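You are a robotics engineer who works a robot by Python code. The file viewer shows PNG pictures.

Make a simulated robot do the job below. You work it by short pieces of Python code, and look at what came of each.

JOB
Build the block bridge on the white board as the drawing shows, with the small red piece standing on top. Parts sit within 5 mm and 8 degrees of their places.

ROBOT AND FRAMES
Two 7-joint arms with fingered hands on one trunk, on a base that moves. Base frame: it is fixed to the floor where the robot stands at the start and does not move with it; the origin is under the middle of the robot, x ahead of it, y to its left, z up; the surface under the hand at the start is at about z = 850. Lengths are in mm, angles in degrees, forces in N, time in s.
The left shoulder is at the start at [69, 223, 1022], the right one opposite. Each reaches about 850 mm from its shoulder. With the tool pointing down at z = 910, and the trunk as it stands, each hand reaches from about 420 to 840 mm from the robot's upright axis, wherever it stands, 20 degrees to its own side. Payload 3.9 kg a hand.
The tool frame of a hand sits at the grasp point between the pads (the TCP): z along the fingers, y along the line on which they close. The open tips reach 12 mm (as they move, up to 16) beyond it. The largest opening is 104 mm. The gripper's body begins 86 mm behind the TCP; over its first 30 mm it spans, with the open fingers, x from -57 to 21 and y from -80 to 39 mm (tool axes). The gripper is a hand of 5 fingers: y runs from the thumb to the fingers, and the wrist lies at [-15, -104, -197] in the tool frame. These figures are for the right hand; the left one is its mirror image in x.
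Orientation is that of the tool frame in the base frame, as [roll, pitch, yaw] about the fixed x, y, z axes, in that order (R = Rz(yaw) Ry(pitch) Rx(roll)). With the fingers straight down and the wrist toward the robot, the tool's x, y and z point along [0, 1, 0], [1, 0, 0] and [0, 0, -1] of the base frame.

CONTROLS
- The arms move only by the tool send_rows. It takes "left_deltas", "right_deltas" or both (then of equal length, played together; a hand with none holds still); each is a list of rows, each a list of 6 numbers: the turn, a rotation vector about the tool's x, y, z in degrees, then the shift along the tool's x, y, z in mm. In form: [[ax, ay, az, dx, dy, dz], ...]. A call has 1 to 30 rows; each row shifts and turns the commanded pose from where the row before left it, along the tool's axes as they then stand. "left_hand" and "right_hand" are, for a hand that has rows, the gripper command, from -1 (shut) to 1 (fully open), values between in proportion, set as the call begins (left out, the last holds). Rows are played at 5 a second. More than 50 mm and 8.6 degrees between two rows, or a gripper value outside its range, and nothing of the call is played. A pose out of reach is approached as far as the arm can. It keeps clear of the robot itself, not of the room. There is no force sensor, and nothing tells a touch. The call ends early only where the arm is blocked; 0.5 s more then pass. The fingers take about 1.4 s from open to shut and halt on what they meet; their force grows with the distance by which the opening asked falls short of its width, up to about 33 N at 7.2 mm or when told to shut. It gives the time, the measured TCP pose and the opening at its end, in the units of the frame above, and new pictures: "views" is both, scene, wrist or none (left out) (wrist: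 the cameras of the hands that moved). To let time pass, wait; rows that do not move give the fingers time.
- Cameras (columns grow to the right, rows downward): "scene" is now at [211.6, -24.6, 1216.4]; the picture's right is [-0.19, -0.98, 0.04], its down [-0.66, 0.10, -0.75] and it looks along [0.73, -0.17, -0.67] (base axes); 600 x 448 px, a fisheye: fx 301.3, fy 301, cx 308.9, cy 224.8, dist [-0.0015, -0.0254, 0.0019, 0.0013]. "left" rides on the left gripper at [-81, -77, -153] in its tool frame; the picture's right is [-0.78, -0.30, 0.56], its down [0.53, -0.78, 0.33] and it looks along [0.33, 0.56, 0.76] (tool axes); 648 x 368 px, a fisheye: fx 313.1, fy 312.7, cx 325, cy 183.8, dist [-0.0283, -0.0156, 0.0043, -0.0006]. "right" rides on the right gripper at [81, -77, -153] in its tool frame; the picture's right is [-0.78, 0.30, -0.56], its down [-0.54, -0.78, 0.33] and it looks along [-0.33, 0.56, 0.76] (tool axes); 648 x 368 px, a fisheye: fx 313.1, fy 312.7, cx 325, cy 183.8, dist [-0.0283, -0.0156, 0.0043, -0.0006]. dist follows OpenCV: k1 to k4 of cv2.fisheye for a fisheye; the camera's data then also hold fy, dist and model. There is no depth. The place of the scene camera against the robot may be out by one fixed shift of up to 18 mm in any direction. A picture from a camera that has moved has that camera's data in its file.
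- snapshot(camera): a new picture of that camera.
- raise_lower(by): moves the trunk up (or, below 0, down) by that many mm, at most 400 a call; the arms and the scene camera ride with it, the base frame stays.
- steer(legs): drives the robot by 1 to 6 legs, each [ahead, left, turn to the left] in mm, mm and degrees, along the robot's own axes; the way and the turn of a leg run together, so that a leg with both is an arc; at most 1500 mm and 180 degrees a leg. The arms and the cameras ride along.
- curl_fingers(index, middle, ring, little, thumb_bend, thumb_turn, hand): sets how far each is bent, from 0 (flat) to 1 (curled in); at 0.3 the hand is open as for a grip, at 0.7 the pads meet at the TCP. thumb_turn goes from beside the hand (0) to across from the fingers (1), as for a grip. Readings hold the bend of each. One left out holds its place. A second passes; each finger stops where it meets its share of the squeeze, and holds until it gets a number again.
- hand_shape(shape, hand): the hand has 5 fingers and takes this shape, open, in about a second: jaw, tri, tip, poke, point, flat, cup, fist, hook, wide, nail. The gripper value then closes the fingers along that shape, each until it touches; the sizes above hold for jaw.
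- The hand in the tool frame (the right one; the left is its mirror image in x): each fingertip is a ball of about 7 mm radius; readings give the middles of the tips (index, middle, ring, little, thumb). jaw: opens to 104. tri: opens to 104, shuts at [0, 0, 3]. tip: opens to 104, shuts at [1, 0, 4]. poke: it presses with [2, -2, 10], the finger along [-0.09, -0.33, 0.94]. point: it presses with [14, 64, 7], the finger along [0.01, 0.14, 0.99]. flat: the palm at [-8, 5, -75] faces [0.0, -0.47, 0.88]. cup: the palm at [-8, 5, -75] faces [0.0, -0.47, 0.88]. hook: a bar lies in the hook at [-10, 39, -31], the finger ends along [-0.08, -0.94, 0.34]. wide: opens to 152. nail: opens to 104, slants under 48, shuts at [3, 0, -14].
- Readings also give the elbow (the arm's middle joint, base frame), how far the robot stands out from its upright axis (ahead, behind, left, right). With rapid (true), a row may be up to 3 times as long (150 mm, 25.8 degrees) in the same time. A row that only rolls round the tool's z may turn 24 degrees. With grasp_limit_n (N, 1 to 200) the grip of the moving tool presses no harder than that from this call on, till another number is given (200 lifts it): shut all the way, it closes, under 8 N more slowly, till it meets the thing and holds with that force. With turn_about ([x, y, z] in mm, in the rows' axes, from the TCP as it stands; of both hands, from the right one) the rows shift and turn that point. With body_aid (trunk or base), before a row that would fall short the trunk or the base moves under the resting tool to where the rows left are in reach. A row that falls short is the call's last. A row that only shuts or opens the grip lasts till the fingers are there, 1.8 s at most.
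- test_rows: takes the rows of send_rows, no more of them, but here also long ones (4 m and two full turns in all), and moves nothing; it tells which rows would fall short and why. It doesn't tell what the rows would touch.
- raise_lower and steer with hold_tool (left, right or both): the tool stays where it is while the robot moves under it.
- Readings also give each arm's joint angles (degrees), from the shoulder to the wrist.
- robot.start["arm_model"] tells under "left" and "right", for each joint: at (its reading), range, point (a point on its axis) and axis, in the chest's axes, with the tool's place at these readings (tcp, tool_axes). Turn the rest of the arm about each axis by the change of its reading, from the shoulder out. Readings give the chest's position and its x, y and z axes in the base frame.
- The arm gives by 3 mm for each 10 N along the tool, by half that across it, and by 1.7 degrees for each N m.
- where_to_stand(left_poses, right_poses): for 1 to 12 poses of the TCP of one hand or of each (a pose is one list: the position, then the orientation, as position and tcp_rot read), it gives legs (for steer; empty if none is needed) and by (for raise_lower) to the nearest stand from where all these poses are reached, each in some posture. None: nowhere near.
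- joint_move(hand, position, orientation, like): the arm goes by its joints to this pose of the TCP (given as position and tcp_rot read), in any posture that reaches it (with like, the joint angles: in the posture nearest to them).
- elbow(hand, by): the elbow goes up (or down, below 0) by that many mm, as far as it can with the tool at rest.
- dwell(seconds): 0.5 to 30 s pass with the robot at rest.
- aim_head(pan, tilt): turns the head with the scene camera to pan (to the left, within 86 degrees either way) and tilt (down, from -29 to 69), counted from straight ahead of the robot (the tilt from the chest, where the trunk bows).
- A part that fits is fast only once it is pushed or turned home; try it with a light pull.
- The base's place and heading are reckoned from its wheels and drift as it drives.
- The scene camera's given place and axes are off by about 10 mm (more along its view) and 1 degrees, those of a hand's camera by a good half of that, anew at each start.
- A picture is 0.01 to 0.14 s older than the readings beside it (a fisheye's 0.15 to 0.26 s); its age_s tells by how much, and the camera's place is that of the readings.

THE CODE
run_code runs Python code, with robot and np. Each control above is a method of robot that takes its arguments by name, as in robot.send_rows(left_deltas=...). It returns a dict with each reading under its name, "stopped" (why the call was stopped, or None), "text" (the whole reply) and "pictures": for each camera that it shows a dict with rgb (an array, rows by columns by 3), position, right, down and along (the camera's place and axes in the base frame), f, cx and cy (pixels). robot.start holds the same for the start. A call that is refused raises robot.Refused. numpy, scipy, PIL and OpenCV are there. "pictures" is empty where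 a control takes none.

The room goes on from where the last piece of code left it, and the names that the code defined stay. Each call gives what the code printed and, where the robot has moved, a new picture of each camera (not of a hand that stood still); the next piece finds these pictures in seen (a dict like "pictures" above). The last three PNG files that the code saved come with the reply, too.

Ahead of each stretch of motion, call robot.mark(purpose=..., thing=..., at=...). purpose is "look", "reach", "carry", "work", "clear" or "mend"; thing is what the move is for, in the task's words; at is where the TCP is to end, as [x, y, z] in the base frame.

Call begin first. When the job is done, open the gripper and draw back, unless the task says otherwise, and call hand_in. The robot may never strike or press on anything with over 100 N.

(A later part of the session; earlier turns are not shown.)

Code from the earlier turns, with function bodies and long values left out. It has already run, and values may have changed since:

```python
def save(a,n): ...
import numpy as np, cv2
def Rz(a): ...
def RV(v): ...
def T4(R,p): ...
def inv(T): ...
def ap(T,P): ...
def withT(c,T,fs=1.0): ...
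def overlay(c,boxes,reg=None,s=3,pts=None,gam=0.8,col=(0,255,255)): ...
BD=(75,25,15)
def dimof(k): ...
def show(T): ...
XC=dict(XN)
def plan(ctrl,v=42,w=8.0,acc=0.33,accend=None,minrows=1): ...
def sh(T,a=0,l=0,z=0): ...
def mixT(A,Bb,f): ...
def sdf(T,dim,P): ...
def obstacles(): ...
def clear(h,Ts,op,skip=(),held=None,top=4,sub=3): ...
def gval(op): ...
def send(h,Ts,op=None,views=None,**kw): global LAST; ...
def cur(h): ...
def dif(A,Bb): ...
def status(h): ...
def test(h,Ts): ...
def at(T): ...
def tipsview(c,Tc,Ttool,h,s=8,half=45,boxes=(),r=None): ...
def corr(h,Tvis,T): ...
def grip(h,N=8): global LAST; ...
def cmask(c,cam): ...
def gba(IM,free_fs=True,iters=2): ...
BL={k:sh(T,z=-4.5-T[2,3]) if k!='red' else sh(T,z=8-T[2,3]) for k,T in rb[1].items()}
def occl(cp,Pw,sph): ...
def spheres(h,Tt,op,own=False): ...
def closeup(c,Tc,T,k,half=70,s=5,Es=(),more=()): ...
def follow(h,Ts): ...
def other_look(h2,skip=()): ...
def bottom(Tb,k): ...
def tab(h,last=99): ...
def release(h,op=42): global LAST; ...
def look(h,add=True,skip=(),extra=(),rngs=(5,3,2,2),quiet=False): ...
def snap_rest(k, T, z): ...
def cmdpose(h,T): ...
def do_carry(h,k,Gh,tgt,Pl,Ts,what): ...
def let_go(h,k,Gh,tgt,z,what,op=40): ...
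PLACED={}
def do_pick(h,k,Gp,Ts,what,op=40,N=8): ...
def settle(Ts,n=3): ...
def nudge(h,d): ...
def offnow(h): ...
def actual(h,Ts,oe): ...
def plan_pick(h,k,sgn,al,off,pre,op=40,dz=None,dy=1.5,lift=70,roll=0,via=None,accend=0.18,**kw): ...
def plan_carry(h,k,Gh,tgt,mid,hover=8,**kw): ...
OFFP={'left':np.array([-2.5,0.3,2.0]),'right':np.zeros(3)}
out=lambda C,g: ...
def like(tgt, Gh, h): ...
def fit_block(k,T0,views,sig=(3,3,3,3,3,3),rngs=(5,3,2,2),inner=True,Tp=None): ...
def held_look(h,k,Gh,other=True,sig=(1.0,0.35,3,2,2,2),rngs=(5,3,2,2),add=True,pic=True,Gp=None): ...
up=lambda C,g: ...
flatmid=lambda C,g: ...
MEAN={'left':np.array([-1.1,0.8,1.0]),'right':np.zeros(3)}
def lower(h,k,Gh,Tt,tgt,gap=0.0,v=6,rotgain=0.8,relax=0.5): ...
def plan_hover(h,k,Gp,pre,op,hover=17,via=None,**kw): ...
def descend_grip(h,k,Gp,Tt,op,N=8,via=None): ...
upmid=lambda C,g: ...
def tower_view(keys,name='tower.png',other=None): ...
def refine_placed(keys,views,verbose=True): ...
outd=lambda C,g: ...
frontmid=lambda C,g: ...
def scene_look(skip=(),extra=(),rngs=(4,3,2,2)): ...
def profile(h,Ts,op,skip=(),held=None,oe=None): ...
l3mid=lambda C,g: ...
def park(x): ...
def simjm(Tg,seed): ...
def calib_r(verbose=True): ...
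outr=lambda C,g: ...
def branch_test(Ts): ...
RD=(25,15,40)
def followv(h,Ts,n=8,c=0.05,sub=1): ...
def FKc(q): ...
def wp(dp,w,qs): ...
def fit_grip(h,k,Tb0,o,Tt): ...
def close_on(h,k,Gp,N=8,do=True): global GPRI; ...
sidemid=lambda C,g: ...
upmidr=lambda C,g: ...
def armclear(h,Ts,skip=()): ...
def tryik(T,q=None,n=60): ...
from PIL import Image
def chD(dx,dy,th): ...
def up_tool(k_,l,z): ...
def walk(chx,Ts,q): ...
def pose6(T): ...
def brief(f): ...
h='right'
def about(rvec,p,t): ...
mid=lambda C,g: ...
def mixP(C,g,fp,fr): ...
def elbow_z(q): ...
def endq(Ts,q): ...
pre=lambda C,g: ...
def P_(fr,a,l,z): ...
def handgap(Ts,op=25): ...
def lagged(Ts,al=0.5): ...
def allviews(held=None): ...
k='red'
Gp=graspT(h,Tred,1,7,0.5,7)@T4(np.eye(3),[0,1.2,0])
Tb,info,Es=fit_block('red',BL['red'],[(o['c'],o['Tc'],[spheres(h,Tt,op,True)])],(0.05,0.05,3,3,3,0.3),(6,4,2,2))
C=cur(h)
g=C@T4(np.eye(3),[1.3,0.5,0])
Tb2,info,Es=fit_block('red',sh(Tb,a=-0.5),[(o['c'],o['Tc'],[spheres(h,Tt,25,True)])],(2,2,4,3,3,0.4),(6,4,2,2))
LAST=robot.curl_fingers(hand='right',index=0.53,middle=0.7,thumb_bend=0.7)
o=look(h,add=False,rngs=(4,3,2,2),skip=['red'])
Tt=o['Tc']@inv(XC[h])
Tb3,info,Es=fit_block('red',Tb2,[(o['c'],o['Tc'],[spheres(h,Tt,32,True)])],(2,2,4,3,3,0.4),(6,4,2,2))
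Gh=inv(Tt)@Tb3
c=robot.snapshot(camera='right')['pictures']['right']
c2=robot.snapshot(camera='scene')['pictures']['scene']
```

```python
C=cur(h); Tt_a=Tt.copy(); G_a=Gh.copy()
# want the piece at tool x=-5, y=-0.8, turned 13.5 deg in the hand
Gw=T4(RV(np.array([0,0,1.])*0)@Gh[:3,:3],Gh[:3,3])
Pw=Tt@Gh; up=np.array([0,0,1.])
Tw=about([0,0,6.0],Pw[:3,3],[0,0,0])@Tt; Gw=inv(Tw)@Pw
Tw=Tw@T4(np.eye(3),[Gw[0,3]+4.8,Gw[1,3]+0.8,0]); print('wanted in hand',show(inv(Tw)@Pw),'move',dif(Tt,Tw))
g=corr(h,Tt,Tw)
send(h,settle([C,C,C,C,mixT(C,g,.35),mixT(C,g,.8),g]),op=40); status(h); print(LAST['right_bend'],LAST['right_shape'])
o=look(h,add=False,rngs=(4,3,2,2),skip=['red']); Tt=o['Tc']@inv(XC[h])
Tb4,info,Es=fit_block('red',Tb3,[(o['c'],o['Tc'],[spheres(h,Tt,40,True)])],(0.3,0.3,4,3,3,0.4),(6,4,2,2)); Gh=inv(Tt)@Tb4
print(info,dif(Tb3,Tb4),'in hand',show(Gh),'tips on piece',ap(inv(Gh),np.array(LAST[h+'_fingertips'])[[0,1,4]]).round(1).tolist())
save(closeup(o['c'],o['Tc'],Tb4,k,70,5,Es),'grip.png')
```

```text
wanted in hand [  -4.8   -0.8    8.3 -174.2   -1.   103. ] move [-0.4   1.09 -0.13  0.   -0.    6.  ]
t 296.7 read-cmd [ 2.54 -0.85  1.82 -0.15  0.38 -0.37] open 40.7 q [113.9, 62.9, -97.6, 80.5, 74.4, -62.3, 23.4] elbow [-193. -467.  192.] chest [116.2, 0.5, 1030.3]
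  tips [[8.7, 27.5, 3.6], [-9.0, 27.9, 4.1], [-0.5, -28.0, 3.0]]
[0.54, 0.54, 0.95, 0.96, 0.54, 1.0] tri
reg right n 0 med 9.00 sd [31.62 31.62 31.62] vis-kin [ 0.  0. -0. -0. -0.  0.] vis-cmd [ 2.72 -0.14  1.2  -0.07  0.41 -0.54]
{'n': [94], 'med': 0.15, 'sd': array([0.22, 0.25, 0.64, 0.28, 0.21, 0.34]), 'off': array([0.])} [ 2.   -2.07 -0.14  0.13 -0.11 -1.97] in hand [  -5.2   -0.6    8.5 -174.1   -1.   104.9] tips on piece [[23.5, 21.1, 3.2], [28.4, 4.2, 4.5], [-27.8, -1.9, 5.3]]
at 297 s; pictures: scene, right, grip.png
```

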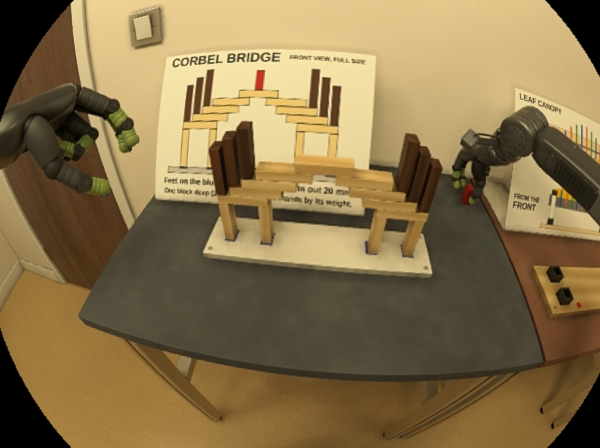

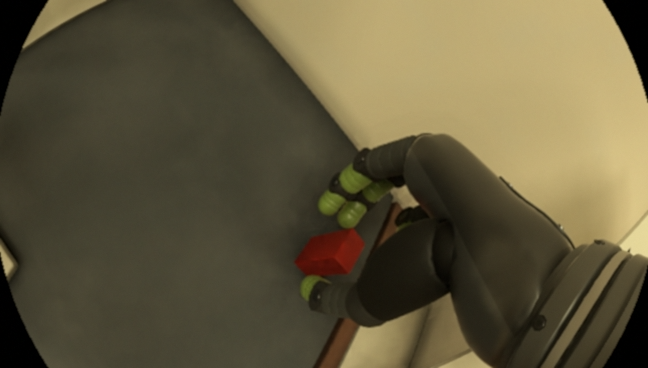

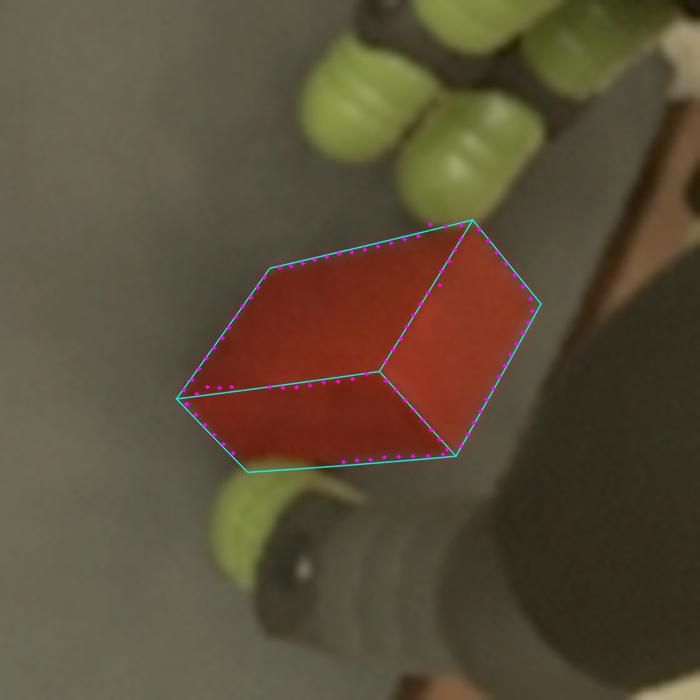

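```python
LAST=robot.curl_fingers(hand='right',middle=0.7,thumb_bend=0.7)
print(LAST['stopped'],LAST['right_bend'],LAST['right_shape']); status(h)
o=look(h,add=False,rngs=(4,3,2,2),skip=['red']); Tt=o['Tc']@inv(XC[h])
Tb5,info,Es=fit_block('red',Tb4,[(o['c'],o['Tc'],[spheres(h,Tt,25,True)])],(2,2,4,3,3,0.4),(6,4,2,2)); Gh=inv(Tt)@Tb5
print(info,dif(Tb4,Tb5),'in hand',show(Gh),'tips on piece',ap(inv(Gh),np.array(LAST[h+'_fingertips'])[[0,1,4]]).round(1).tolist())
save(closeup(o['c'],o['Tc'],Tb5,k,70,5,Es),'grip.png')
```

```text
None [0.54, 0.56, 0.95, 0.96, 0.68, 1.0] fingers
t 298.0 read-cmd [ 2.42 -0.78  2.22 -0.13  0.28 -0.36] open 24.7 q [113.9, 62.9, -97.6, 80.5, 74.4, -62.3, 23.4] elbow [-190. -466.  192.] chest [116.1, 0.6, 1030.3]
  tips [[8.7, 27.5, 3.6], [-12.2, 21.9, 6.7], [2.1, -11.0, 3.0]]
reg right n 0 med 9.00 sd [31.62 31.62 31.62] vis-kin [ 0.  0. -0. -0. -0. -0.] vis-cmd [ 2.65 -0.    1.56 -0.08  0.38 -0.54]
{'n': [75], 'med': 0.15, 'sd': array([0.33, 0.57, 0.63, 0.34, 0.19, 0.36]), 'off': array([0.])} [ 5.48  1.07 -0.17  0.59  0.1  -7.1 ] in hand [  -5.4    5.1    9.  -173.8   -2.   111.9] tips on piece [[15.4, 22.0, 3.6], [18.1, 0.3, 2.9], [-17.9, 1.5, 5.3]]
at 298 s; pictures: scene, right, grip.png
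```

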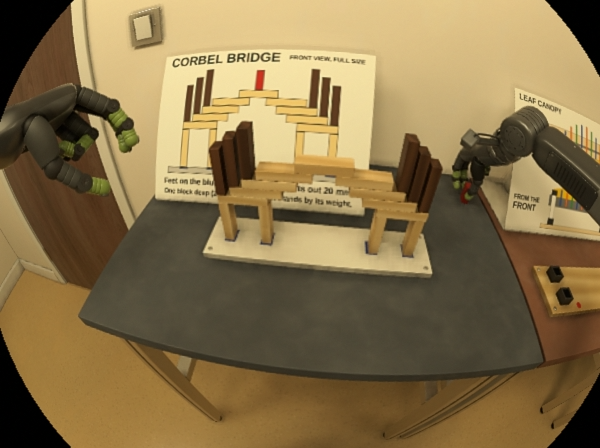

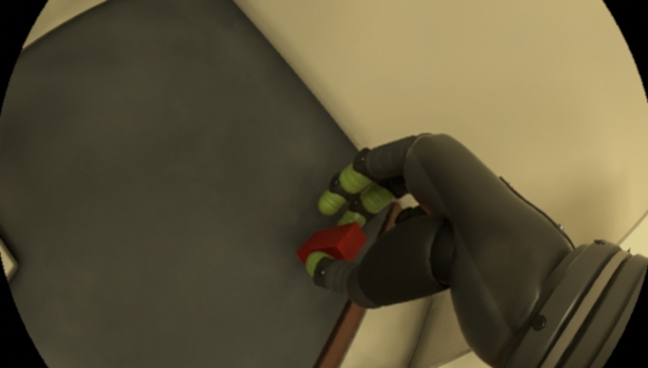

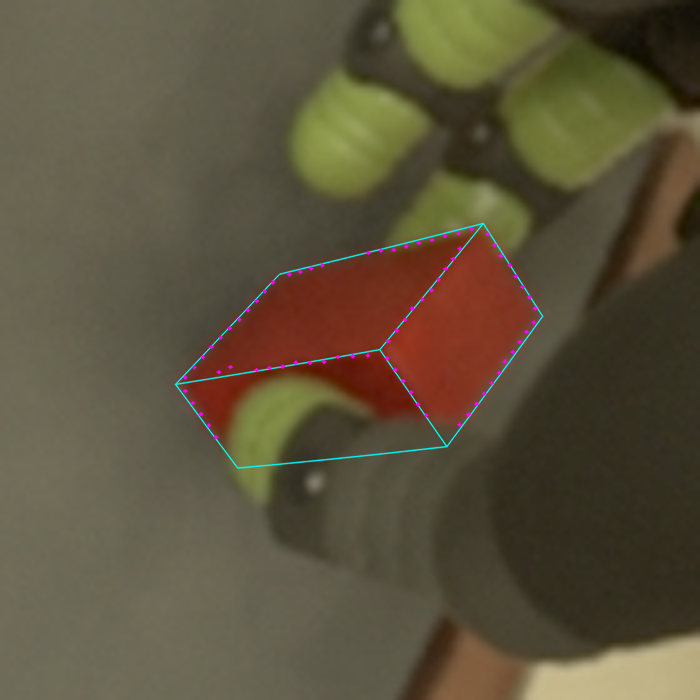

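```python
BL['red']=Tb5; GPRI=Gh.copy(); print('key',show(BL['r7']))
zr=BL['r7'][2,3]+7.4
tgt0=T4(np.eye(3),[0,0,zr+20]); tgt=T4(Rz(-2.5),[0.8,0.2,zr+20])
OFFP['right']=np.array([1.5,0.5,1.0])
C=cur(h); Pl=tgt@inv(Gh); g=sh(Pl,*(-OFFP[h])); hv=sh(g,z=9); print(show(Pl))
m_=[sh(C,z=40,l=3),sh(C,z=95,l=14,a=-5),P_(.3,150,-215,195),P_(.7,105,-80,232),P_(.97,35,-2,228),sh(g,z=38,a=3),sh(g,z=21)]
Ts=plan([C]+m_+[hv],acc=0.28,accend=0.2)
print(len(Ts)-1,follow(h,Ts)[::2]); profile(h,Ts,42,skip=[k],held=(Gh,dimof(k))); profile(h,lagged(Ts),42,skip=[k],held=(Gh,dimof(k))); armclear(h,Ts)
print(clear(h,actual(h,Ts,OFFP[h])[2:],42,skip=[k],held=(Gh,dimof(k)),top=8)); print(test(h,Ts+[g]),'left hand gap',handgap(Ts)); print(followv(h,Ts)[-3:])
print('at place',clear(h,[sh(Pl,z=8),Pl],48,skip=[k],top=5))
```

```text
key [ -0.1   0.5 141.6   0.   -0.  -89.5]
[  -6.     4.5  177.4 -179.5    6.5  109.6]
17 (array([135.,  31., -92.,  98.,  85., -89.,  60.]), array([-151., -316.,  319.]))
['-2table', '5table', '22table', '39sign2', '52sign2', '72wall', '80wall', '90wall', '81panel', '69panel', '65d4', '55d4', '62d4', '51r7', '40r7', '26r7', '14r7', '9r7']
['-2table', '2table', '12table', '30table', '44sign2', '59sign2', '74wall', '82wall', '92wall', '78panel', '68panel', '60d4', '49d4', '55d4', '47r7', '35r7', '24r7', '17r7', '13r7', '11r7', '10r7']
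 forearm [(87, 'sign2', 0), (118, 'jig', 0), (129, 'd6', 0)] joint margin 24
[(8.9, 'r7', 'held', 1.0), (21.7, 'table', 'held', 0.0), (24.4, 'l2', 'held', 1.0), (24.9, 'r6', 'held', 1.0), (26.2, 'r7', 'idx', 1.0), (31.8, 'sign2', 'body', 0.0), (38.8, 'table', 'idx', 0.0), (40.8, 'l2', 'idx', 1.0)]
every row is in reach left hand gap 120
[[86, -90, 58], [85, -89, 60], [85, -89, 60]]
at place [(18.1, 'r7', 'idx', 1.0), (32.3, 'l2', 'idx', 1.0), (40.5, 'r6', 'thumb', 1.0), (48.7, 'l3', 'idx', 1.0), (59.0, 'r3', 'thumb', 1.0)]
at 298 s; pictures: scene
```

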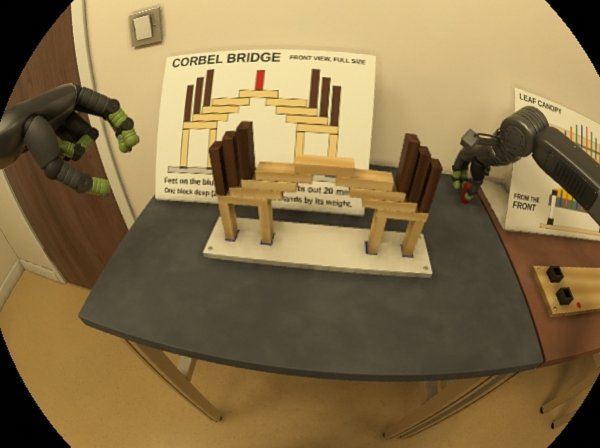

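```python
Gh,Tt=do_carry(h,k,Gh,tgt,Pl,Ts,"small red piece, standing on top of the bridge")
print(show(Gh),LAST['right_bend'])
```

```text
t 303.0 read-cmd [ 1.89 -0.51  1.79  0.13  0.28 -0.11] open 19.9 q [133.8, 31.1, -89.8, 97.8, 84.4, -90.9, 59.8] elbow [-144. -315.  312.] chest [117.4, -0.5, 1028.8]
  tips [[8.7, 27.5, 3.6], [-11.8, 25.9, 8.0], [1.0, -6.2, 1.4]]
reg right n 446 med 0.27 sd [0.26 0.3  0.18] vis-kin [-1.53  0.27  0.97  0.15  0.3   0.1 ] vis-cmd [ 0.87  0.05  1.86  0.12  0.53 -0.17]
held {'n': [53, 12, 34], 'med': 0.26, 'sd': array([0.42, 0.34, 0.72, 0.65, 0.37, 0.56]), 'off': array([0.3, 0.1, 0.1])} moved in hand [ 2.66  2.57  1.31 -0.37  0.24 -2.69]
block vs target [ 1.94  2.12 11.1  -0.24  0.77 -2.86] (array([  2.47,   2.24, 160.15]), array([159.94, 160.02, 160.27, 160.35]))
[  -4.     8.4    7.5 -174.2   -2.5  114.6] [0.54, 0.53, 0.95, 0.96, 0.7, 1.0]
at 303 s; pictures: scene, right, held.png
```

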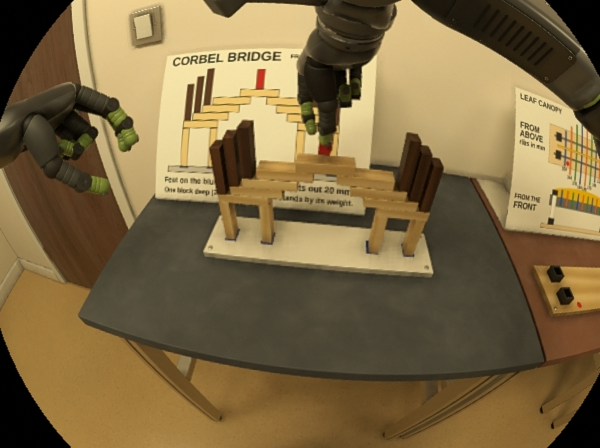

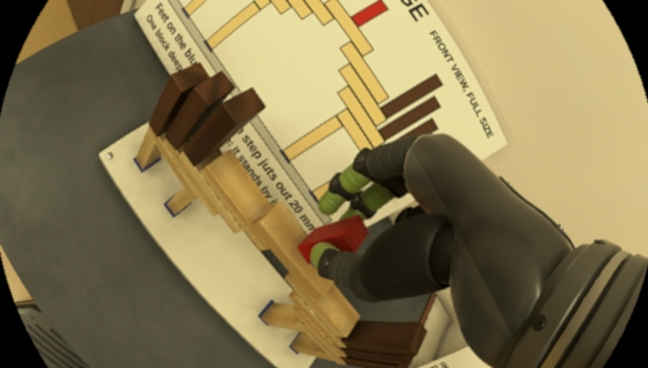

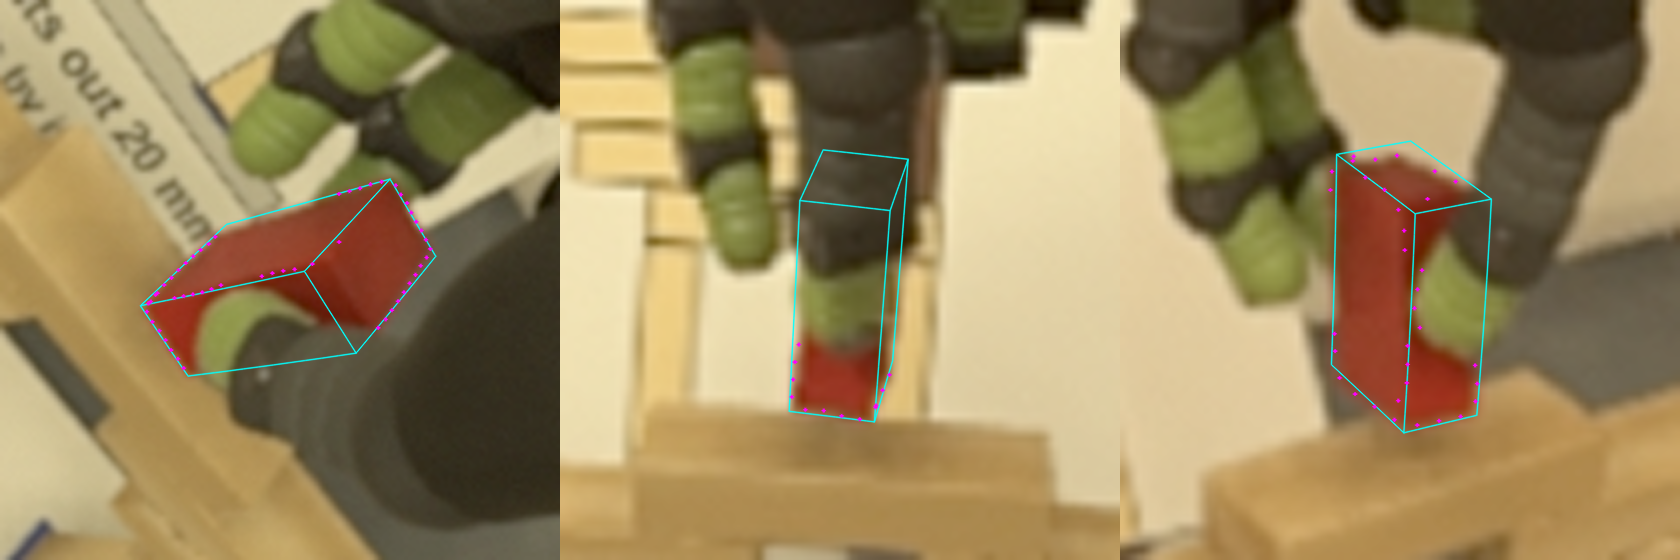

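```python
GPRI=Gh.copy()
o,Tt,Tb=held_look(h,k,Gh,sig=(3,3,4,2,2,2),rngs=(3,2,2,2),add=False); print('vs place',dif(tgt0,Tb),bottom(Tb,k)); Gh2=inv(Tt)@Tb; print(show(Gh2))
views=allviews(k)
for i,nm in enumerate(('wrist','scene','left')):
    T,info,Es=fit_block(k,Tb,[views[i]],(1,1,2,1,1,1),(3,2,2)); print(nm,info,dif(Tb,T))
refine_placed(['r7'],views)
save(overlay(withT(*views[2][:2]),[(BL['r7'],BD),(Tb,RD)],(395,85,485,175),12,gam=0.9),'ov.png')
```

```text
reg right n 451 med 0.26 sd [0.26 0.3  0.18] vis-kin [-1.46  0.29  0.93  0.14  0.33  0.1 ] vis-cmd [ 0.92  0.06  1.84  0.11  0.54 -0.16]
held {'n': [53, 12, 33], 'med': 0.2, 'sd': array([0.52, 1.32, 0.73, 0.77, 0.4 , 0.56]), 'off': array([0.3, 0.1, 0.1])} moved in hand [ 1.67 -0.52 -1.27  0.9   4.24 -0.55]
vs place [ 4.46  1.82  9.8   0.44  5.05 -5.89] (array([  2.71,   2.06, 158.92]), array([157.8 , 157.84, 160.  , 160.05]))
[  -4.9    9.8    8.9 -173.7   -6.8  114.7]
wrist {'n': [61], 'med': 0.15, 'sd': array([0.42, 0.81, 0.62, 0.56, 0.25, 0.52]), 'off': array([0.])} [ 0.16 -0.43 -0.43  0.16  0.37 -0.23]
scene {'n': [12], 'med': 0.09, 'sd': array([0.95, 1.  , 1.62, 0.92, 0.45, 0.55]), 'off': array([0.])} [ 0.09  0.04  0.16  0.18 -0.01  0.06]
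left {'n': [37], 'med': 0.27, 'sd': array([0.8 , 0.92, 1.33, 0.8 , 0.54, 0.57]), 'off': array([0.])} [ 0.14 -0.08 -0.18  0.02  0.55  0.53]
r7 [71, 72, 56] 0.34 shift [-0.06 -0.01 -0.02 -0.   -0.01  0.33] vs place [-0.2   0.46 -0.02 -0.   -0.02  0.82]
at 303 s; pictures: held.png, ov.png
```

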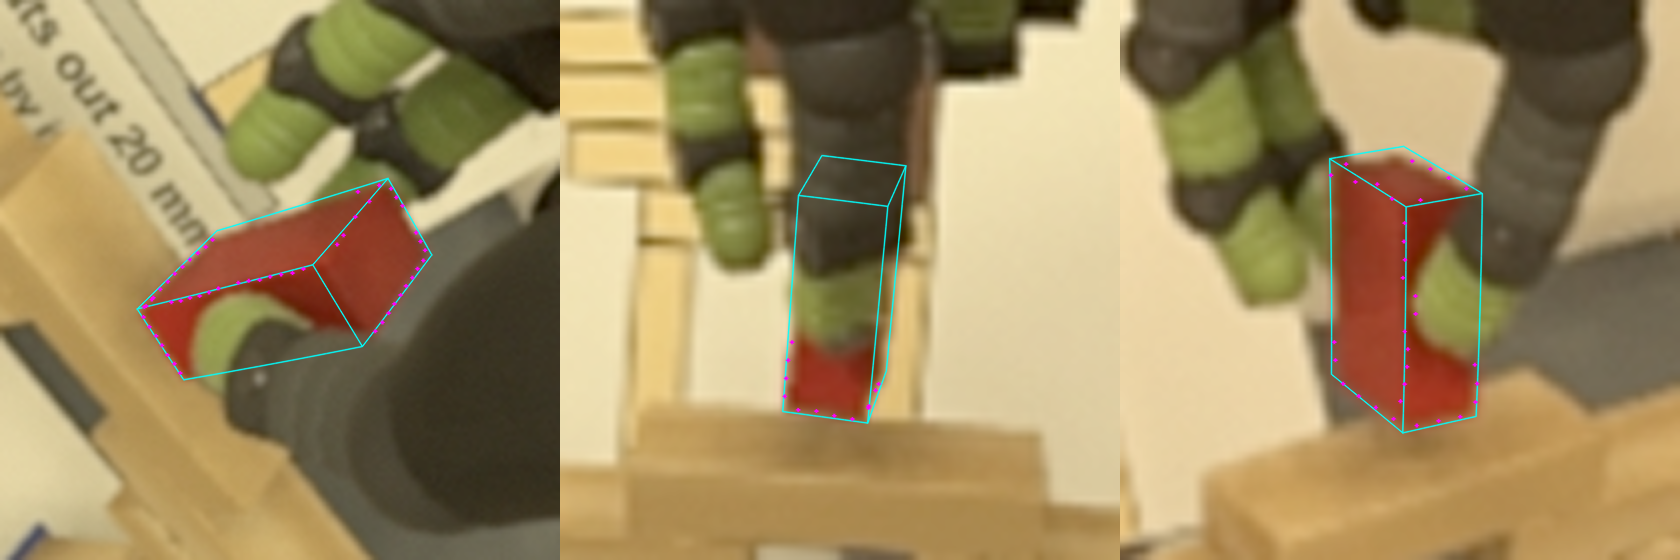

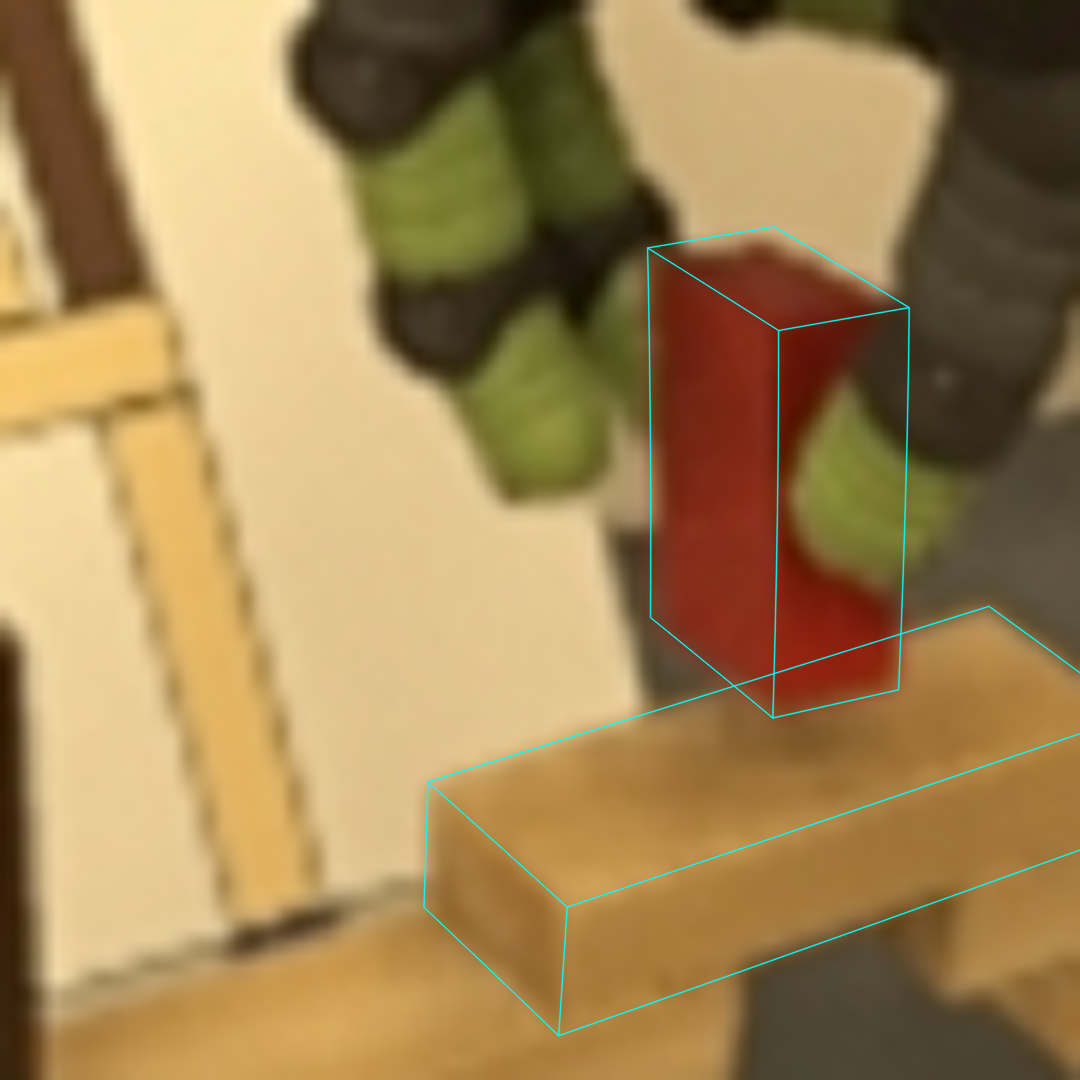

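```python
Gh=inv(Tt)@about([0,0.3,0],Tb[:3,3],[0,0,-0.2])@Tb; GPRI=Gh.copy()
tgt=T4(Rz(-1.2),[0.7,0.3,zr+20])
MEAN['right']=np.array([0.4,0.5,1.0])
Gh,Tt=lower(h,k,Gh,Tt,tgt,gap=1.0,relax=0.4,v=4,rotgain=0.92)
GPRI=Gh.copy()
o,Tt,Tb=held_look(h,k,Gh,sig=(2,2,3,2,2,2),rngs=(3,2,2),add=False); print('vs place',dif(tgt0,Tb),bottom(Tb,k),'key top',zr); Gh=inv(Tt)@Tb; print(show(Gh),LAST['right_bend'])
views=allviews(k); save(overlay(withT(*views[2][:2]),[(BL['r7'],BD),(Tb,RD)],(395,85,485,175),12,gam=0.9),'ov.png')
```

```text
t 304.9 read-cmd [ 3.3   0.02 -0.74 -0.14  0.44 -0.39] open 19.7 q [134.4, 33.4, -91.3, 103.9, 80.6, -87.3, 59.8] elbow [-149. -329.  310.] chest [117.2, 1.0, 1028.4]
  tips [[8.7, 27.5, 3.6], [-12.3, 26.1, 8.0], [1.0, -6.2, 1.4]]
reg right n 448 med 0.27 sd [0.21 0.26 0.14] vis-kin [-3.91  0.83  1.36  0.03 -0.31 -0.04] vis-cmd [ 1.3   0.29  0.99  0.    0.34 -0.44]
held {'n': [39, 6, 26], 'med': 0.19, 'sd': array([0.64, 0.34, 0.93, 0.77, 0.43, 0.61]), 'off': array([0.2, 0. , 0.1])} moved in hand [ 0.75 -0.31 -0.72  0.61  0.09  0.39]
block vs target [ 1.36 -0.33 -0.2   0.54  0.32 -0.26] (array([  1.95,   0.16, 148.85]), array([148.7 , 148.84, 148.85, 148.99]))
reg right n 447 med 0.27 sd [0.21 0.26 0.14] vis-kin [-3.89  0.83  1.36  0.03 -0.3  -0.03] vis-cmd [ 1.34  0.29  0.98  0.01  0.35 -0.43]
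held {'n': [40, 6, 25], 'med': 0.17, 'sd': array([0.83, 1.13, 1.23, 0.8 , 0.51, 0.65]), 'off': array([0.1, 0. , 0. ])} moved in hand [ 0.61  0.02 -0.11  0.52  2.52  1.07]
vs place [ 2.71 -0.01 -0.32  1.02  2.87 -0.39] (array([  1.71,   0.35, 148.75]), array([148.  , 148.26, 149.25, 149.51])) key top 149.041924258076
[  -5.5   10.9   10.1 -172.5   -9.6  112.9] [0.54, 0.53, 0.95, 0.96, 0.7, 1.0]
at 305 s; pictures: scene, right, held.png, ov.png
```

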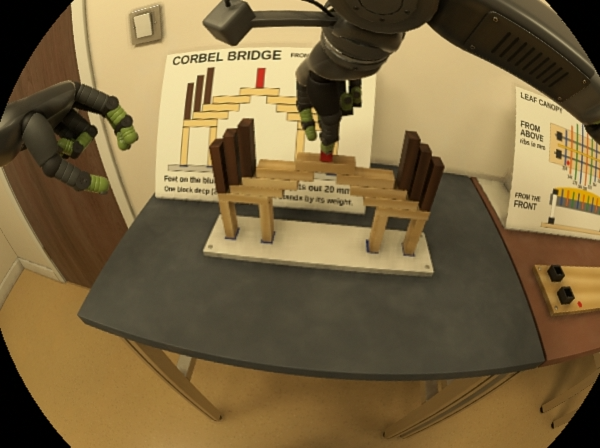

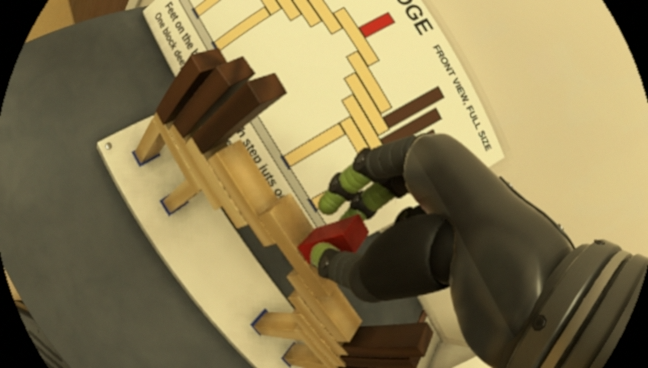

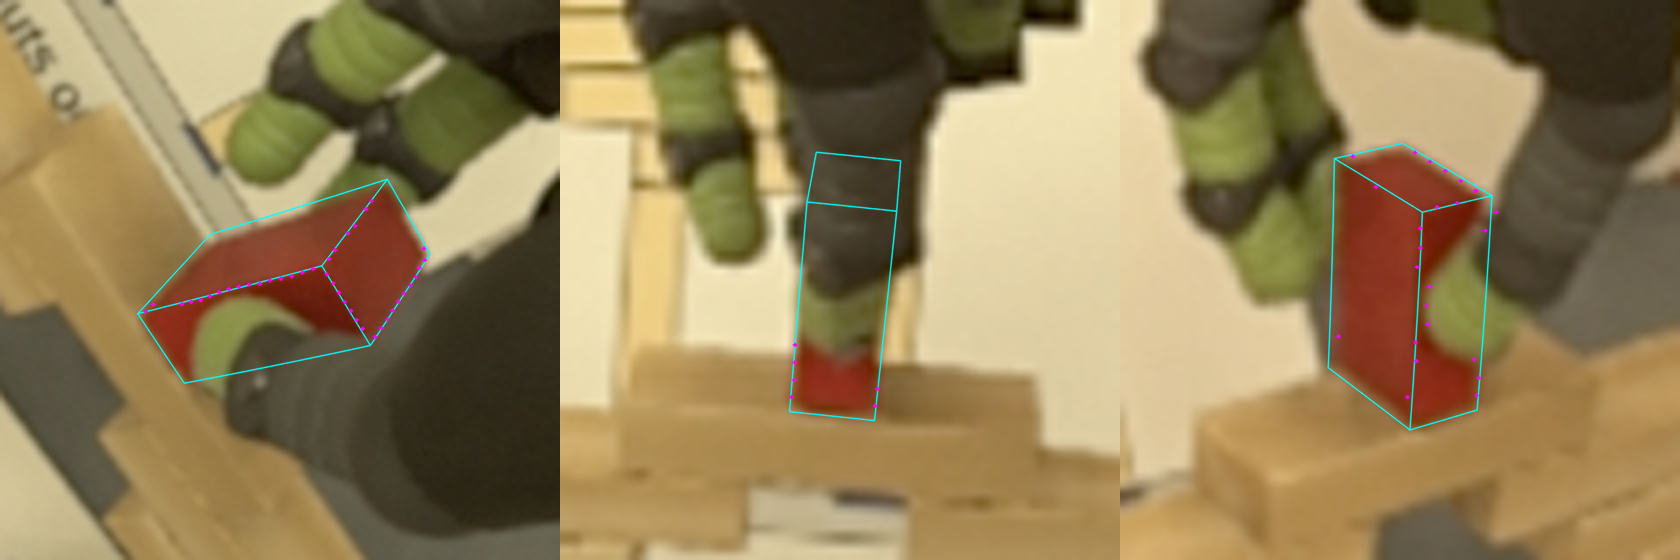

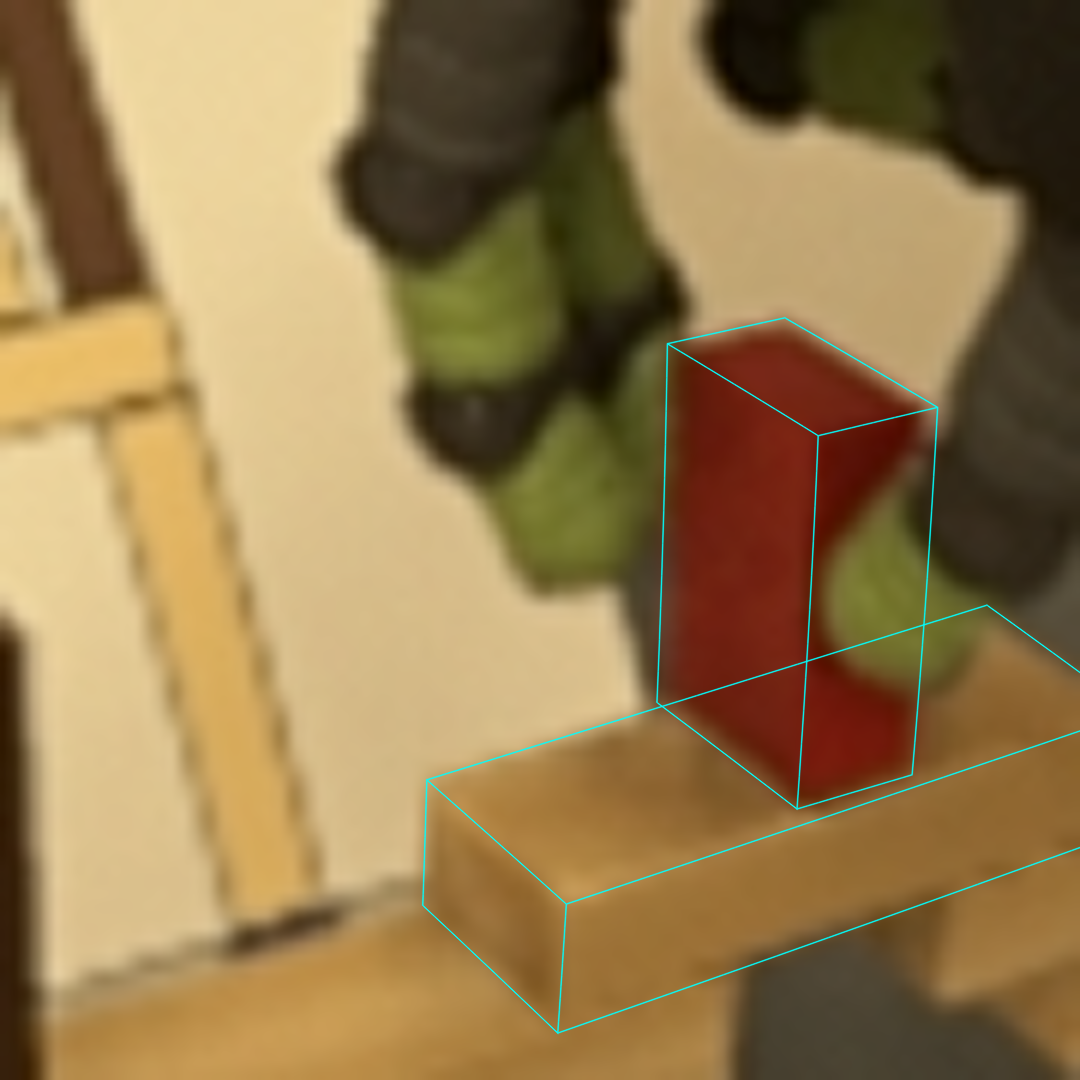

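```python
C=cur(h); robot.mark(purpose="clear",thing="small red piece on top of the bridge",at=at(C))
U=sh(C,z=0.6)
send(h,[C]+[U]*7,op=62); status(h); print(LAST['right_bend'],LAST['right_shape'])
BL['red']=T4(np.eye(3),[1,0,zr+20]); PLACED['red']=tgt0
views=allviews('red')
T,info,Es=fit_block('red',BL['red'],views,(0.3,0.3,5,3,3,0.4),(5,3,2,2)); print(info,'vs place',dif(tgt0,T)); BL['red']=T
save(np.concatenate([closeup(views[0][0],views[0][1],T,k,70,4,Es)]+[closeup(c,Tc,T,k,40,7,Es) for c,Tc,_ in views[1:]],1),'held.png')
```

```text
t 307.5 read-cmd [ 3.62  0.73 -0.24  0.06 -0.02 -0.32] open 61.7 q [134.5, 33.4, -91.3, 104.2, 80.3, -87.4, 60.0] elbow [-148. -328.  311.] chest [117.3, 1.0, 1028.4]
  tips [[8.4, 37.9, 4.1], [-9.7, 37.8, 3.3], [0.3, -38.6, 2.9]]
[0.46, 0.46, 0.95, 0.96, 0.46, 0.99] tri
{'n': [78, 16, 40], 'med': 0.19, 'sd': array([0.25, 0.27, 0.61, 0.56, 0.34, 0.31]), 'off': array([0.3, 0.1, 0.1])} vs place [ 2.56 -0.86 -0.38  0.13 -0.07  0.55]
at 308 s; pictures: scene, right, held.png
```

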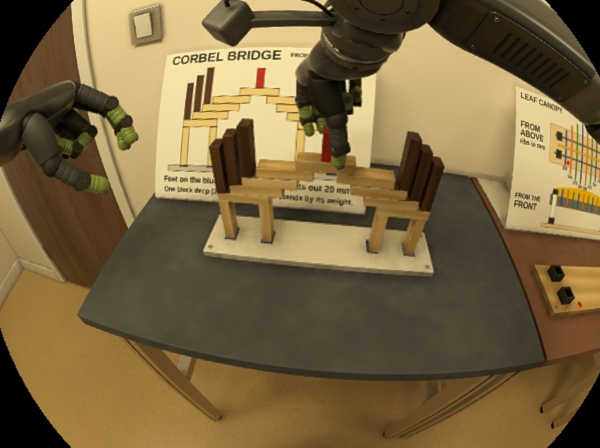

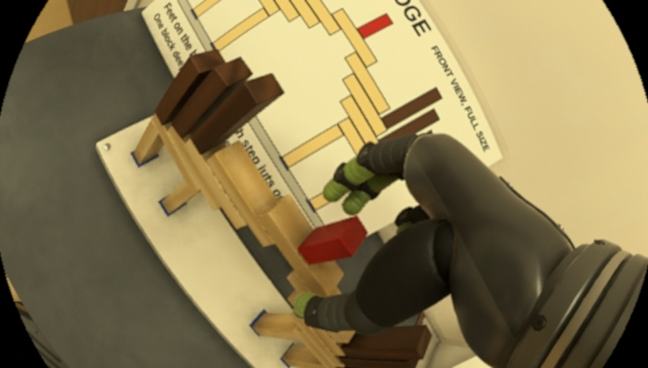

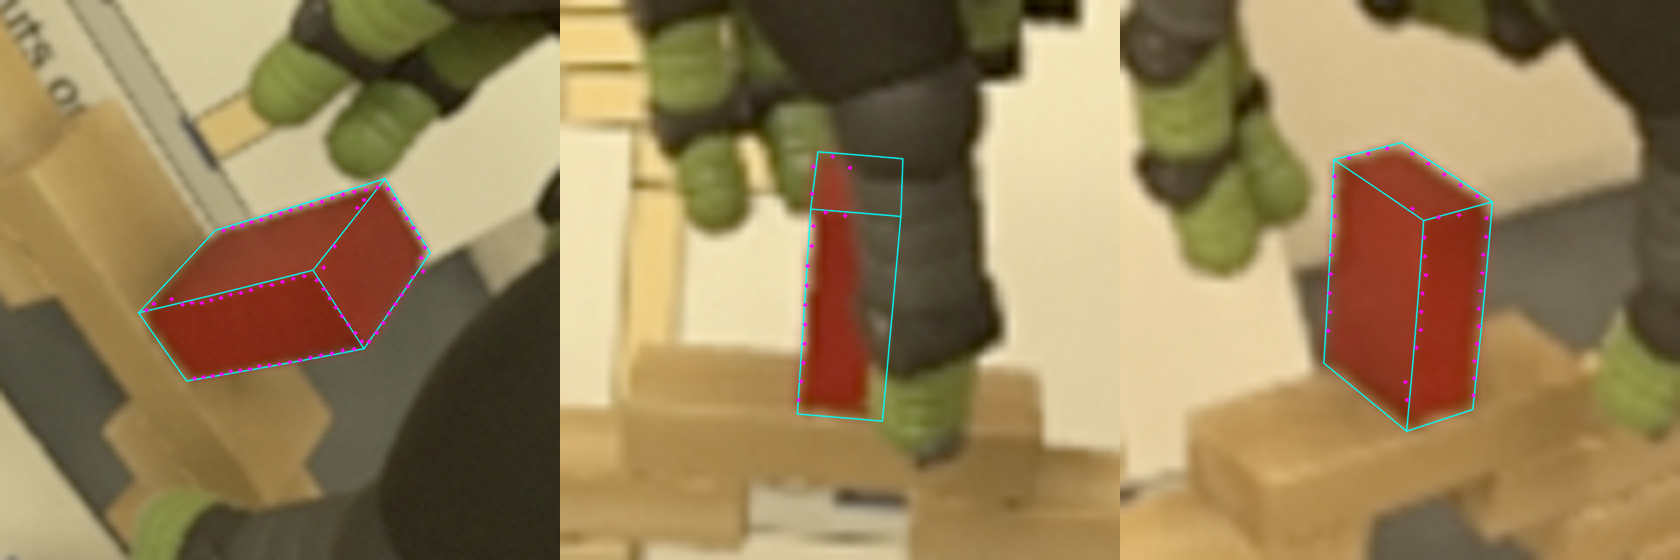

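```python
refine_placed([kk for kk in PLACED if kk!='red'],views)
C=cur(h); L=cur('left')
E_=T4(RV(np.array([0,-22,8.]))@C[:3,:3],[-150,-165,275])
Ts=plan([C,sh(C,z=35),sh(C,z=68,a=-12,l=-4),sh(mixT(C,E_,.55),z=48,a=-12),E_],acc=0.3,accend=0.3)
n=len(Ts)-1; print(n,follow(h,Ts)); profile(h,Ts,104); profile(h,lagged(Ts),104); armclear(h,Ts); print(test(h,Ts))
Le=sh(L,a=-45,l=25,z=15); s=np.linspace(0,1,n+1); s=s*s*(3-2*s); TsL=[mixT(L,Le,f) for f in s]
print(test('left',TsL),follow('left',TsL),clear('left',TsL,104,top=3),clear('left',[Le,Le],104,top=2))
print(clear(h,[E_,E_],104,top=3)); print(gval(104),gval(62))
```

```text
l5 [25, 40, 35] 0.18 shift [ 0.51 -0.15  0.   -0.    0.   -0.27] vs place [ 1.29  0.   -0.29 -0.    0.   -0.12]
l4 [29, 41, 47] 0.17 shift [-0.07  0.1  -0.07  0.    0.    0.05] vs place [ 0.06  0.65 -0.27  0.01  0.    1.6 ]
l1 [25, 15, 18] 0.12 shift [-0.05 -0.14 -0.02  0.    0.   -0.16] vs place [ 0.1  -0.4  -0.45  0.    0.   -0.73]
l6 [36, 39, 37] 0.45 shift [ 0.52  0.19 -0.09 -0.    0.   -0.54] vs place [-1.07 -0.54 -1.18 -0.01  0.01  0.47]
l3 [42, 32, 30] 0.28 shift [-0.21  0.11  0.08  0.   -0.    1.18] vs place [-0.78 -0.02  0.15  0.01  0.   -0.68]
d1 [123, 69, 67] 0.23 shift [-0.09  0.15 -0.08  0.03 -0.01  0.77] vs place [-1.76 -0.38 -0.08  0.13 -0.02  0.46]
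d2 [85, 48, 61] 0.15 shift [-0.34 -0.08 -0.11  0.01  0.   -0.64] vs place [-1.15  0.88 -0.47  0.04 -0.    5.45]
d3 [80, 46, 78] 0.13 shift [ 0.11  0.01 -0.14  0.01 -0.01  0.04] vs place [-0.66  0.11 -0.64  0.02 -0.04 -0.29]
l2 [81, 53, 41] 0.16 shift [ 0.37 -0.09 -0.11 -0.   -0.01  0.57] vs place [-0.08 -0.58  0.09  0.01 -0.05  1.24]
r4 [36, 38, 38] 0.17 shift [ 0.25 -0.08 -0.03 -0.   -0.   -0.88] vs place [-0.76 -2.04 -0.28 -0.01  0.01  0.69]
r2 [16, 35, 31] 0.21 shift [ 0.49 -0.26 -0.    0.   -0.   -0.64] vs place [ 0.81  0.69  0.01  0.01 -0.01 -0.15]
r5 [14, 29, 20] 0.17 shift [-0.29 -0.05  0.06 -0.   -0.    0.22] vs place [-1.21 -0.22  0.14 -0.    0.    0.35]
r1 [14, 33, 20] 0.23 shift [-0.   -0.16  0.03  0.    0.   -0.09] vs place [-1.06  0.96  0.3   0.    0.01 -1.14]
r3 [11, 35, 23] 0.19 shift [-0.07  0.05  0.    0.    0.   -0.58] vs place [-0.35  0.58  0.45  0.   -0.   -0.14]
d4 [67, 26] 0.1 shift [ 0.32 -0.11 -0.09  0.   -0.   -0.03] vs place [ 0.97 -2.15 -0.19  0.01 -0.02 -0.06]
d5 [4, 45, 37] 0.06 shift [-0.49  0.07 -0.03 -0.    0.    0.38] vs place [ 0.04  0.09 -0.14 -0.01 -0.01  0.47]
d6 [44, 33] 0.04 shift [-0.12  0.1  -0.02 -0.    0.    0.21] vs place [-0.36  0.68 -0.05 -0.    0.01 -0.47]
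r6 [12, 44, 20] 0.13 shift [ 0.17 -0.07  0.05  0.   -0.   -0.53] vs place [ 0.36 -0.29  0.03 -0.   -0.   -1.46]
r7 [98, 56, 50] 0.27 shift [ 0.72 -0.15 -0.03 -0.   -0.    0.62] vs place [ 0.52  0.31 -0.05 -0.01 -0.02  1.44]
10 (array([151.,  65., -70., 136.,  92., -98.,  50.]), np.float64(0.0), array([-255., -486.,  282.]), array([-321., -219.,  409.]))
['18red', '24red', '31red', '40red', '58red', '76red', '92d4', '105d4', '119d4', '127d4', '131d4']
['18red', '21red', '29red', '31red', '37red', '55red', '74red', '88d4', '100d4', '113d4', '121d4', '126d4', '128d4', '130d4']
 forearm [(143, 'd4', 0), (152, 'd5', 0), (159, 'red', 0)] joint margin 8
every row is in reach
every row is in reach (array([107.,  70., -54., 125.,  98., -61.,  53.]), np.float64(0.0), array([-506.,  520.,  181.]), array([-324.,  344.,  348.])) [(95.4, 'd3', 'mid', 0.0), (96.1, 'd2', 'idx', 0.0), (103.2, 'd1', 'idx', 0.0)] [(145.2, 'd3', 'idx', 0.0), (147.0, 'd2', 'idx', 0.0)]
[(131.3, 'd4', 'idx', 0.0), (140.8, 'd5', 'idx', 0.0), (152.5, 'd6', 'idx', 0.0)]
1.0 0.1923076923076923
at 308 s; pictures: scene
```

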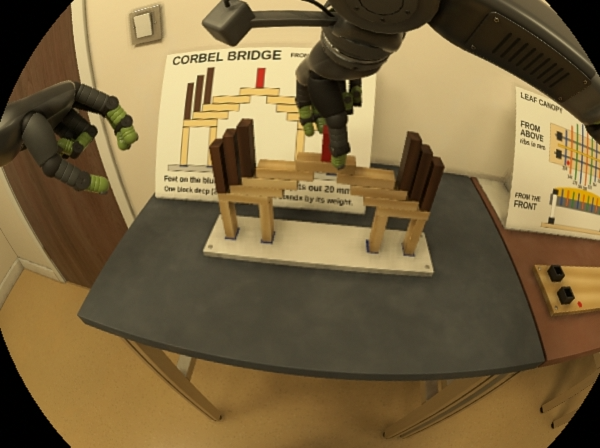

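```python
E_=T4(RV(np.array([0,-22,8.]))@C[:3,:3],[-142,-185,272])
Ts=plan([C,sh(C,z=38),sh(C,z=72,a=-8,l=-4),sh(mixT(C,E_,.55),z=50,a=-12),E_],acc=0.3,accend=0.3)
profile(h,lagged(Ts),104); armclear(h,Ts); tt=test(h,Ts); print(tt)
assert 'every row' in tt
robot.mark(purpose="clear",thing="finished bridge",at=at(E_))
send(h,settle(Ts),op=104); status(h)
views=allviews()
for kk in PLACED:
    T0=BL[kk]; i=int(np.argmax(np.abs(T0[2,:3]))); sig=np.array([.3,.3,.3,2,2,2]); sig[i]=3; sig[3+i]=0.5
    T,info,Es=fit_block(kk,T0,views,sig,(3,2,2)); e=dif(PLACED[kk],T); BL[kk]=T
    print(kk,info['n'],'at',T[:3,3].round(1),'off %.1f mm, %.1f deg'%(np.linalg.norm(e[:3]),np.linalg.norm(e[3:])),e)
tower_view(list(PLACED))
Image.fromarray(views[1][0]['rgb'][40:290,150:470]).resize((1280,1000),Image.LANCZOS).save('sc.png')
```

```text
['18red', '21red', '30red', '32red', '40red', '58red', '78red', '85d4', '96d4', '108d4', '116d4', '122d4', '124d4', '126d4']
 forearm [(143, 'd4', 0), (152, 'd5', 0), (159, 'red', 0)] joint margin 8
every row is in reach
t 310.9 read-cmd [ 4.5   2.05  1.42  0.    0.04 -0.11] open 97.9 q [153.3, 69.2, -74.0, 136.0, 91.5, -95.5, 45.3] elbow [-269. -503.  270.] chest [116.3, 0.4, 1030.7]
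  tips [[9.7, 59.2, 2.7], [-9.4, 58.9, 3.6], [-0.4, -60.3, 1.4]]
l5 [39, 40, 34] at [ 1.6 82.5 37.2] off 1.6 mm, 0.4 deg [ 1.61 -0.   -0.29 -0.11  0.02  0.43]
l4 [41, 39, 38] at [  0.7 143.2  37.1] off 0.9 mm, 2.0 deg [ 0.43  0.66 -0.38 -0.05  0.03  1.95]
l1 [14, 18, 19] at [  0.6 112.7  82. ] off 0.5 mm, 1.0 deg [ 0.09  0.24 -0.46  0.01  0.   -0.98]
l6 [30, 36, 33] at [-0.9 92.  96.2] off 1.9 mm, 1.6 deg [-1.25 -0.49 -1.33 -0.07  0.09  1.56]
l3 [32, 33, 34] at [ -0.5  72.7 112.1] off 0.8 mm, 1.4 deg [-0.75  0.21  0.29  0.06  0.03 -1.41]
d1 [61, 68, 69] at [ -1.9 102.2 156.3] off 1.9 mm, 0.6 deg [-1.91 -0.27 -0.08  0.21 -0.08  0.55]
d2 [44, 46, 64] at [ -1.1 123.5 141.5] off 1.6 mm, 5.5 deg [-1.06  0.97 -0.62  0.06 -0.11  5.51]
d3 [41, 46, 77] at [ -0.6 142.6 126.5] off 0.9 mm, 0.4 deg [-0.57  0.14 -0.64  0.13 -0.23 -0.27]
l2 [46, 52, 43] at [ -0.5  52.2 126.9] off 0.5 mm, 1.3 deg [-0.28 -0.28  0.22 -0.07 -0.15  1.28]
r4 [34, 37, 39] at [ -0.5 -84.7  37.2] off 2.2 mm, 0.3 deg [-0.54 -2.16 -0.28 -0.13  0.02 -0.23]
r2 [28, 37, 33] at [   0.2 -141.5   37.2] off 1.0 mm, 0.2 deg [ 0.22  0.97  0.01  0.18 -0.04 -0.11]
r5 [34, 32, 22] at [  -1.2 -112.8   82.3] off 1.4 mm, 0.7 deg [-1.34 -0.    0.3  -0.04 -0.    0.72]
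r1 [30, 33, 19] at [ -1.1 -91.8  97.1] off 1.6 mm, 0.9 deg [-1.07  1.12  0.49 -0.03  0.11 -0.93]
r3 [31, 35, 22] at [ -0.6 -72.2 112.1] off 1.0 mm, 0.1 deg [-0.32  0.8   0.59 -0.04  0.03  0.02]
d4 [65, 66, 60] at [   0.2 -104.5  156.3] off 2.0 mm, 0.4 deg [ 0.17 -2.02 -0.19  0.18 -0.13  0.35]
d5 [73, 46, 20] at [   0.5 -122.8  141.4] off 0.6 mm, 0.1 deg [ 0.49 -0.3  -0.29 -0.01 -0.04  0.12]
d6 [52, 44, 34] at [  -0.4 -141.9  126.6] off 0.7 mm, 0.6 deg [-0.37  0.61 -0.11  0.1   0.05 -0.56]
r6 [58, 51, 34] at [  0.1 -52.7 126.8] off 0.3 mm, 1.7 deg [ 0.15 -0.22  0.02 -0.01 -0.07 -1.71]
r7 [65, 66, 53] at [  0.3   0.3 141.6] off 0.4 mm, 1.4 deg [ 0.29  0.28 -0.05 -0.13 -0.23  1.38]
red [42, 32, 43] at [  2.5  -0.6 168.6] off 2.6 mm, 1.8 deg [ 2.51 -0.6  -0.45  0.15 -0.11  1.84]
at 311 s; pictures: scene, right, tower.png, sc.png
```

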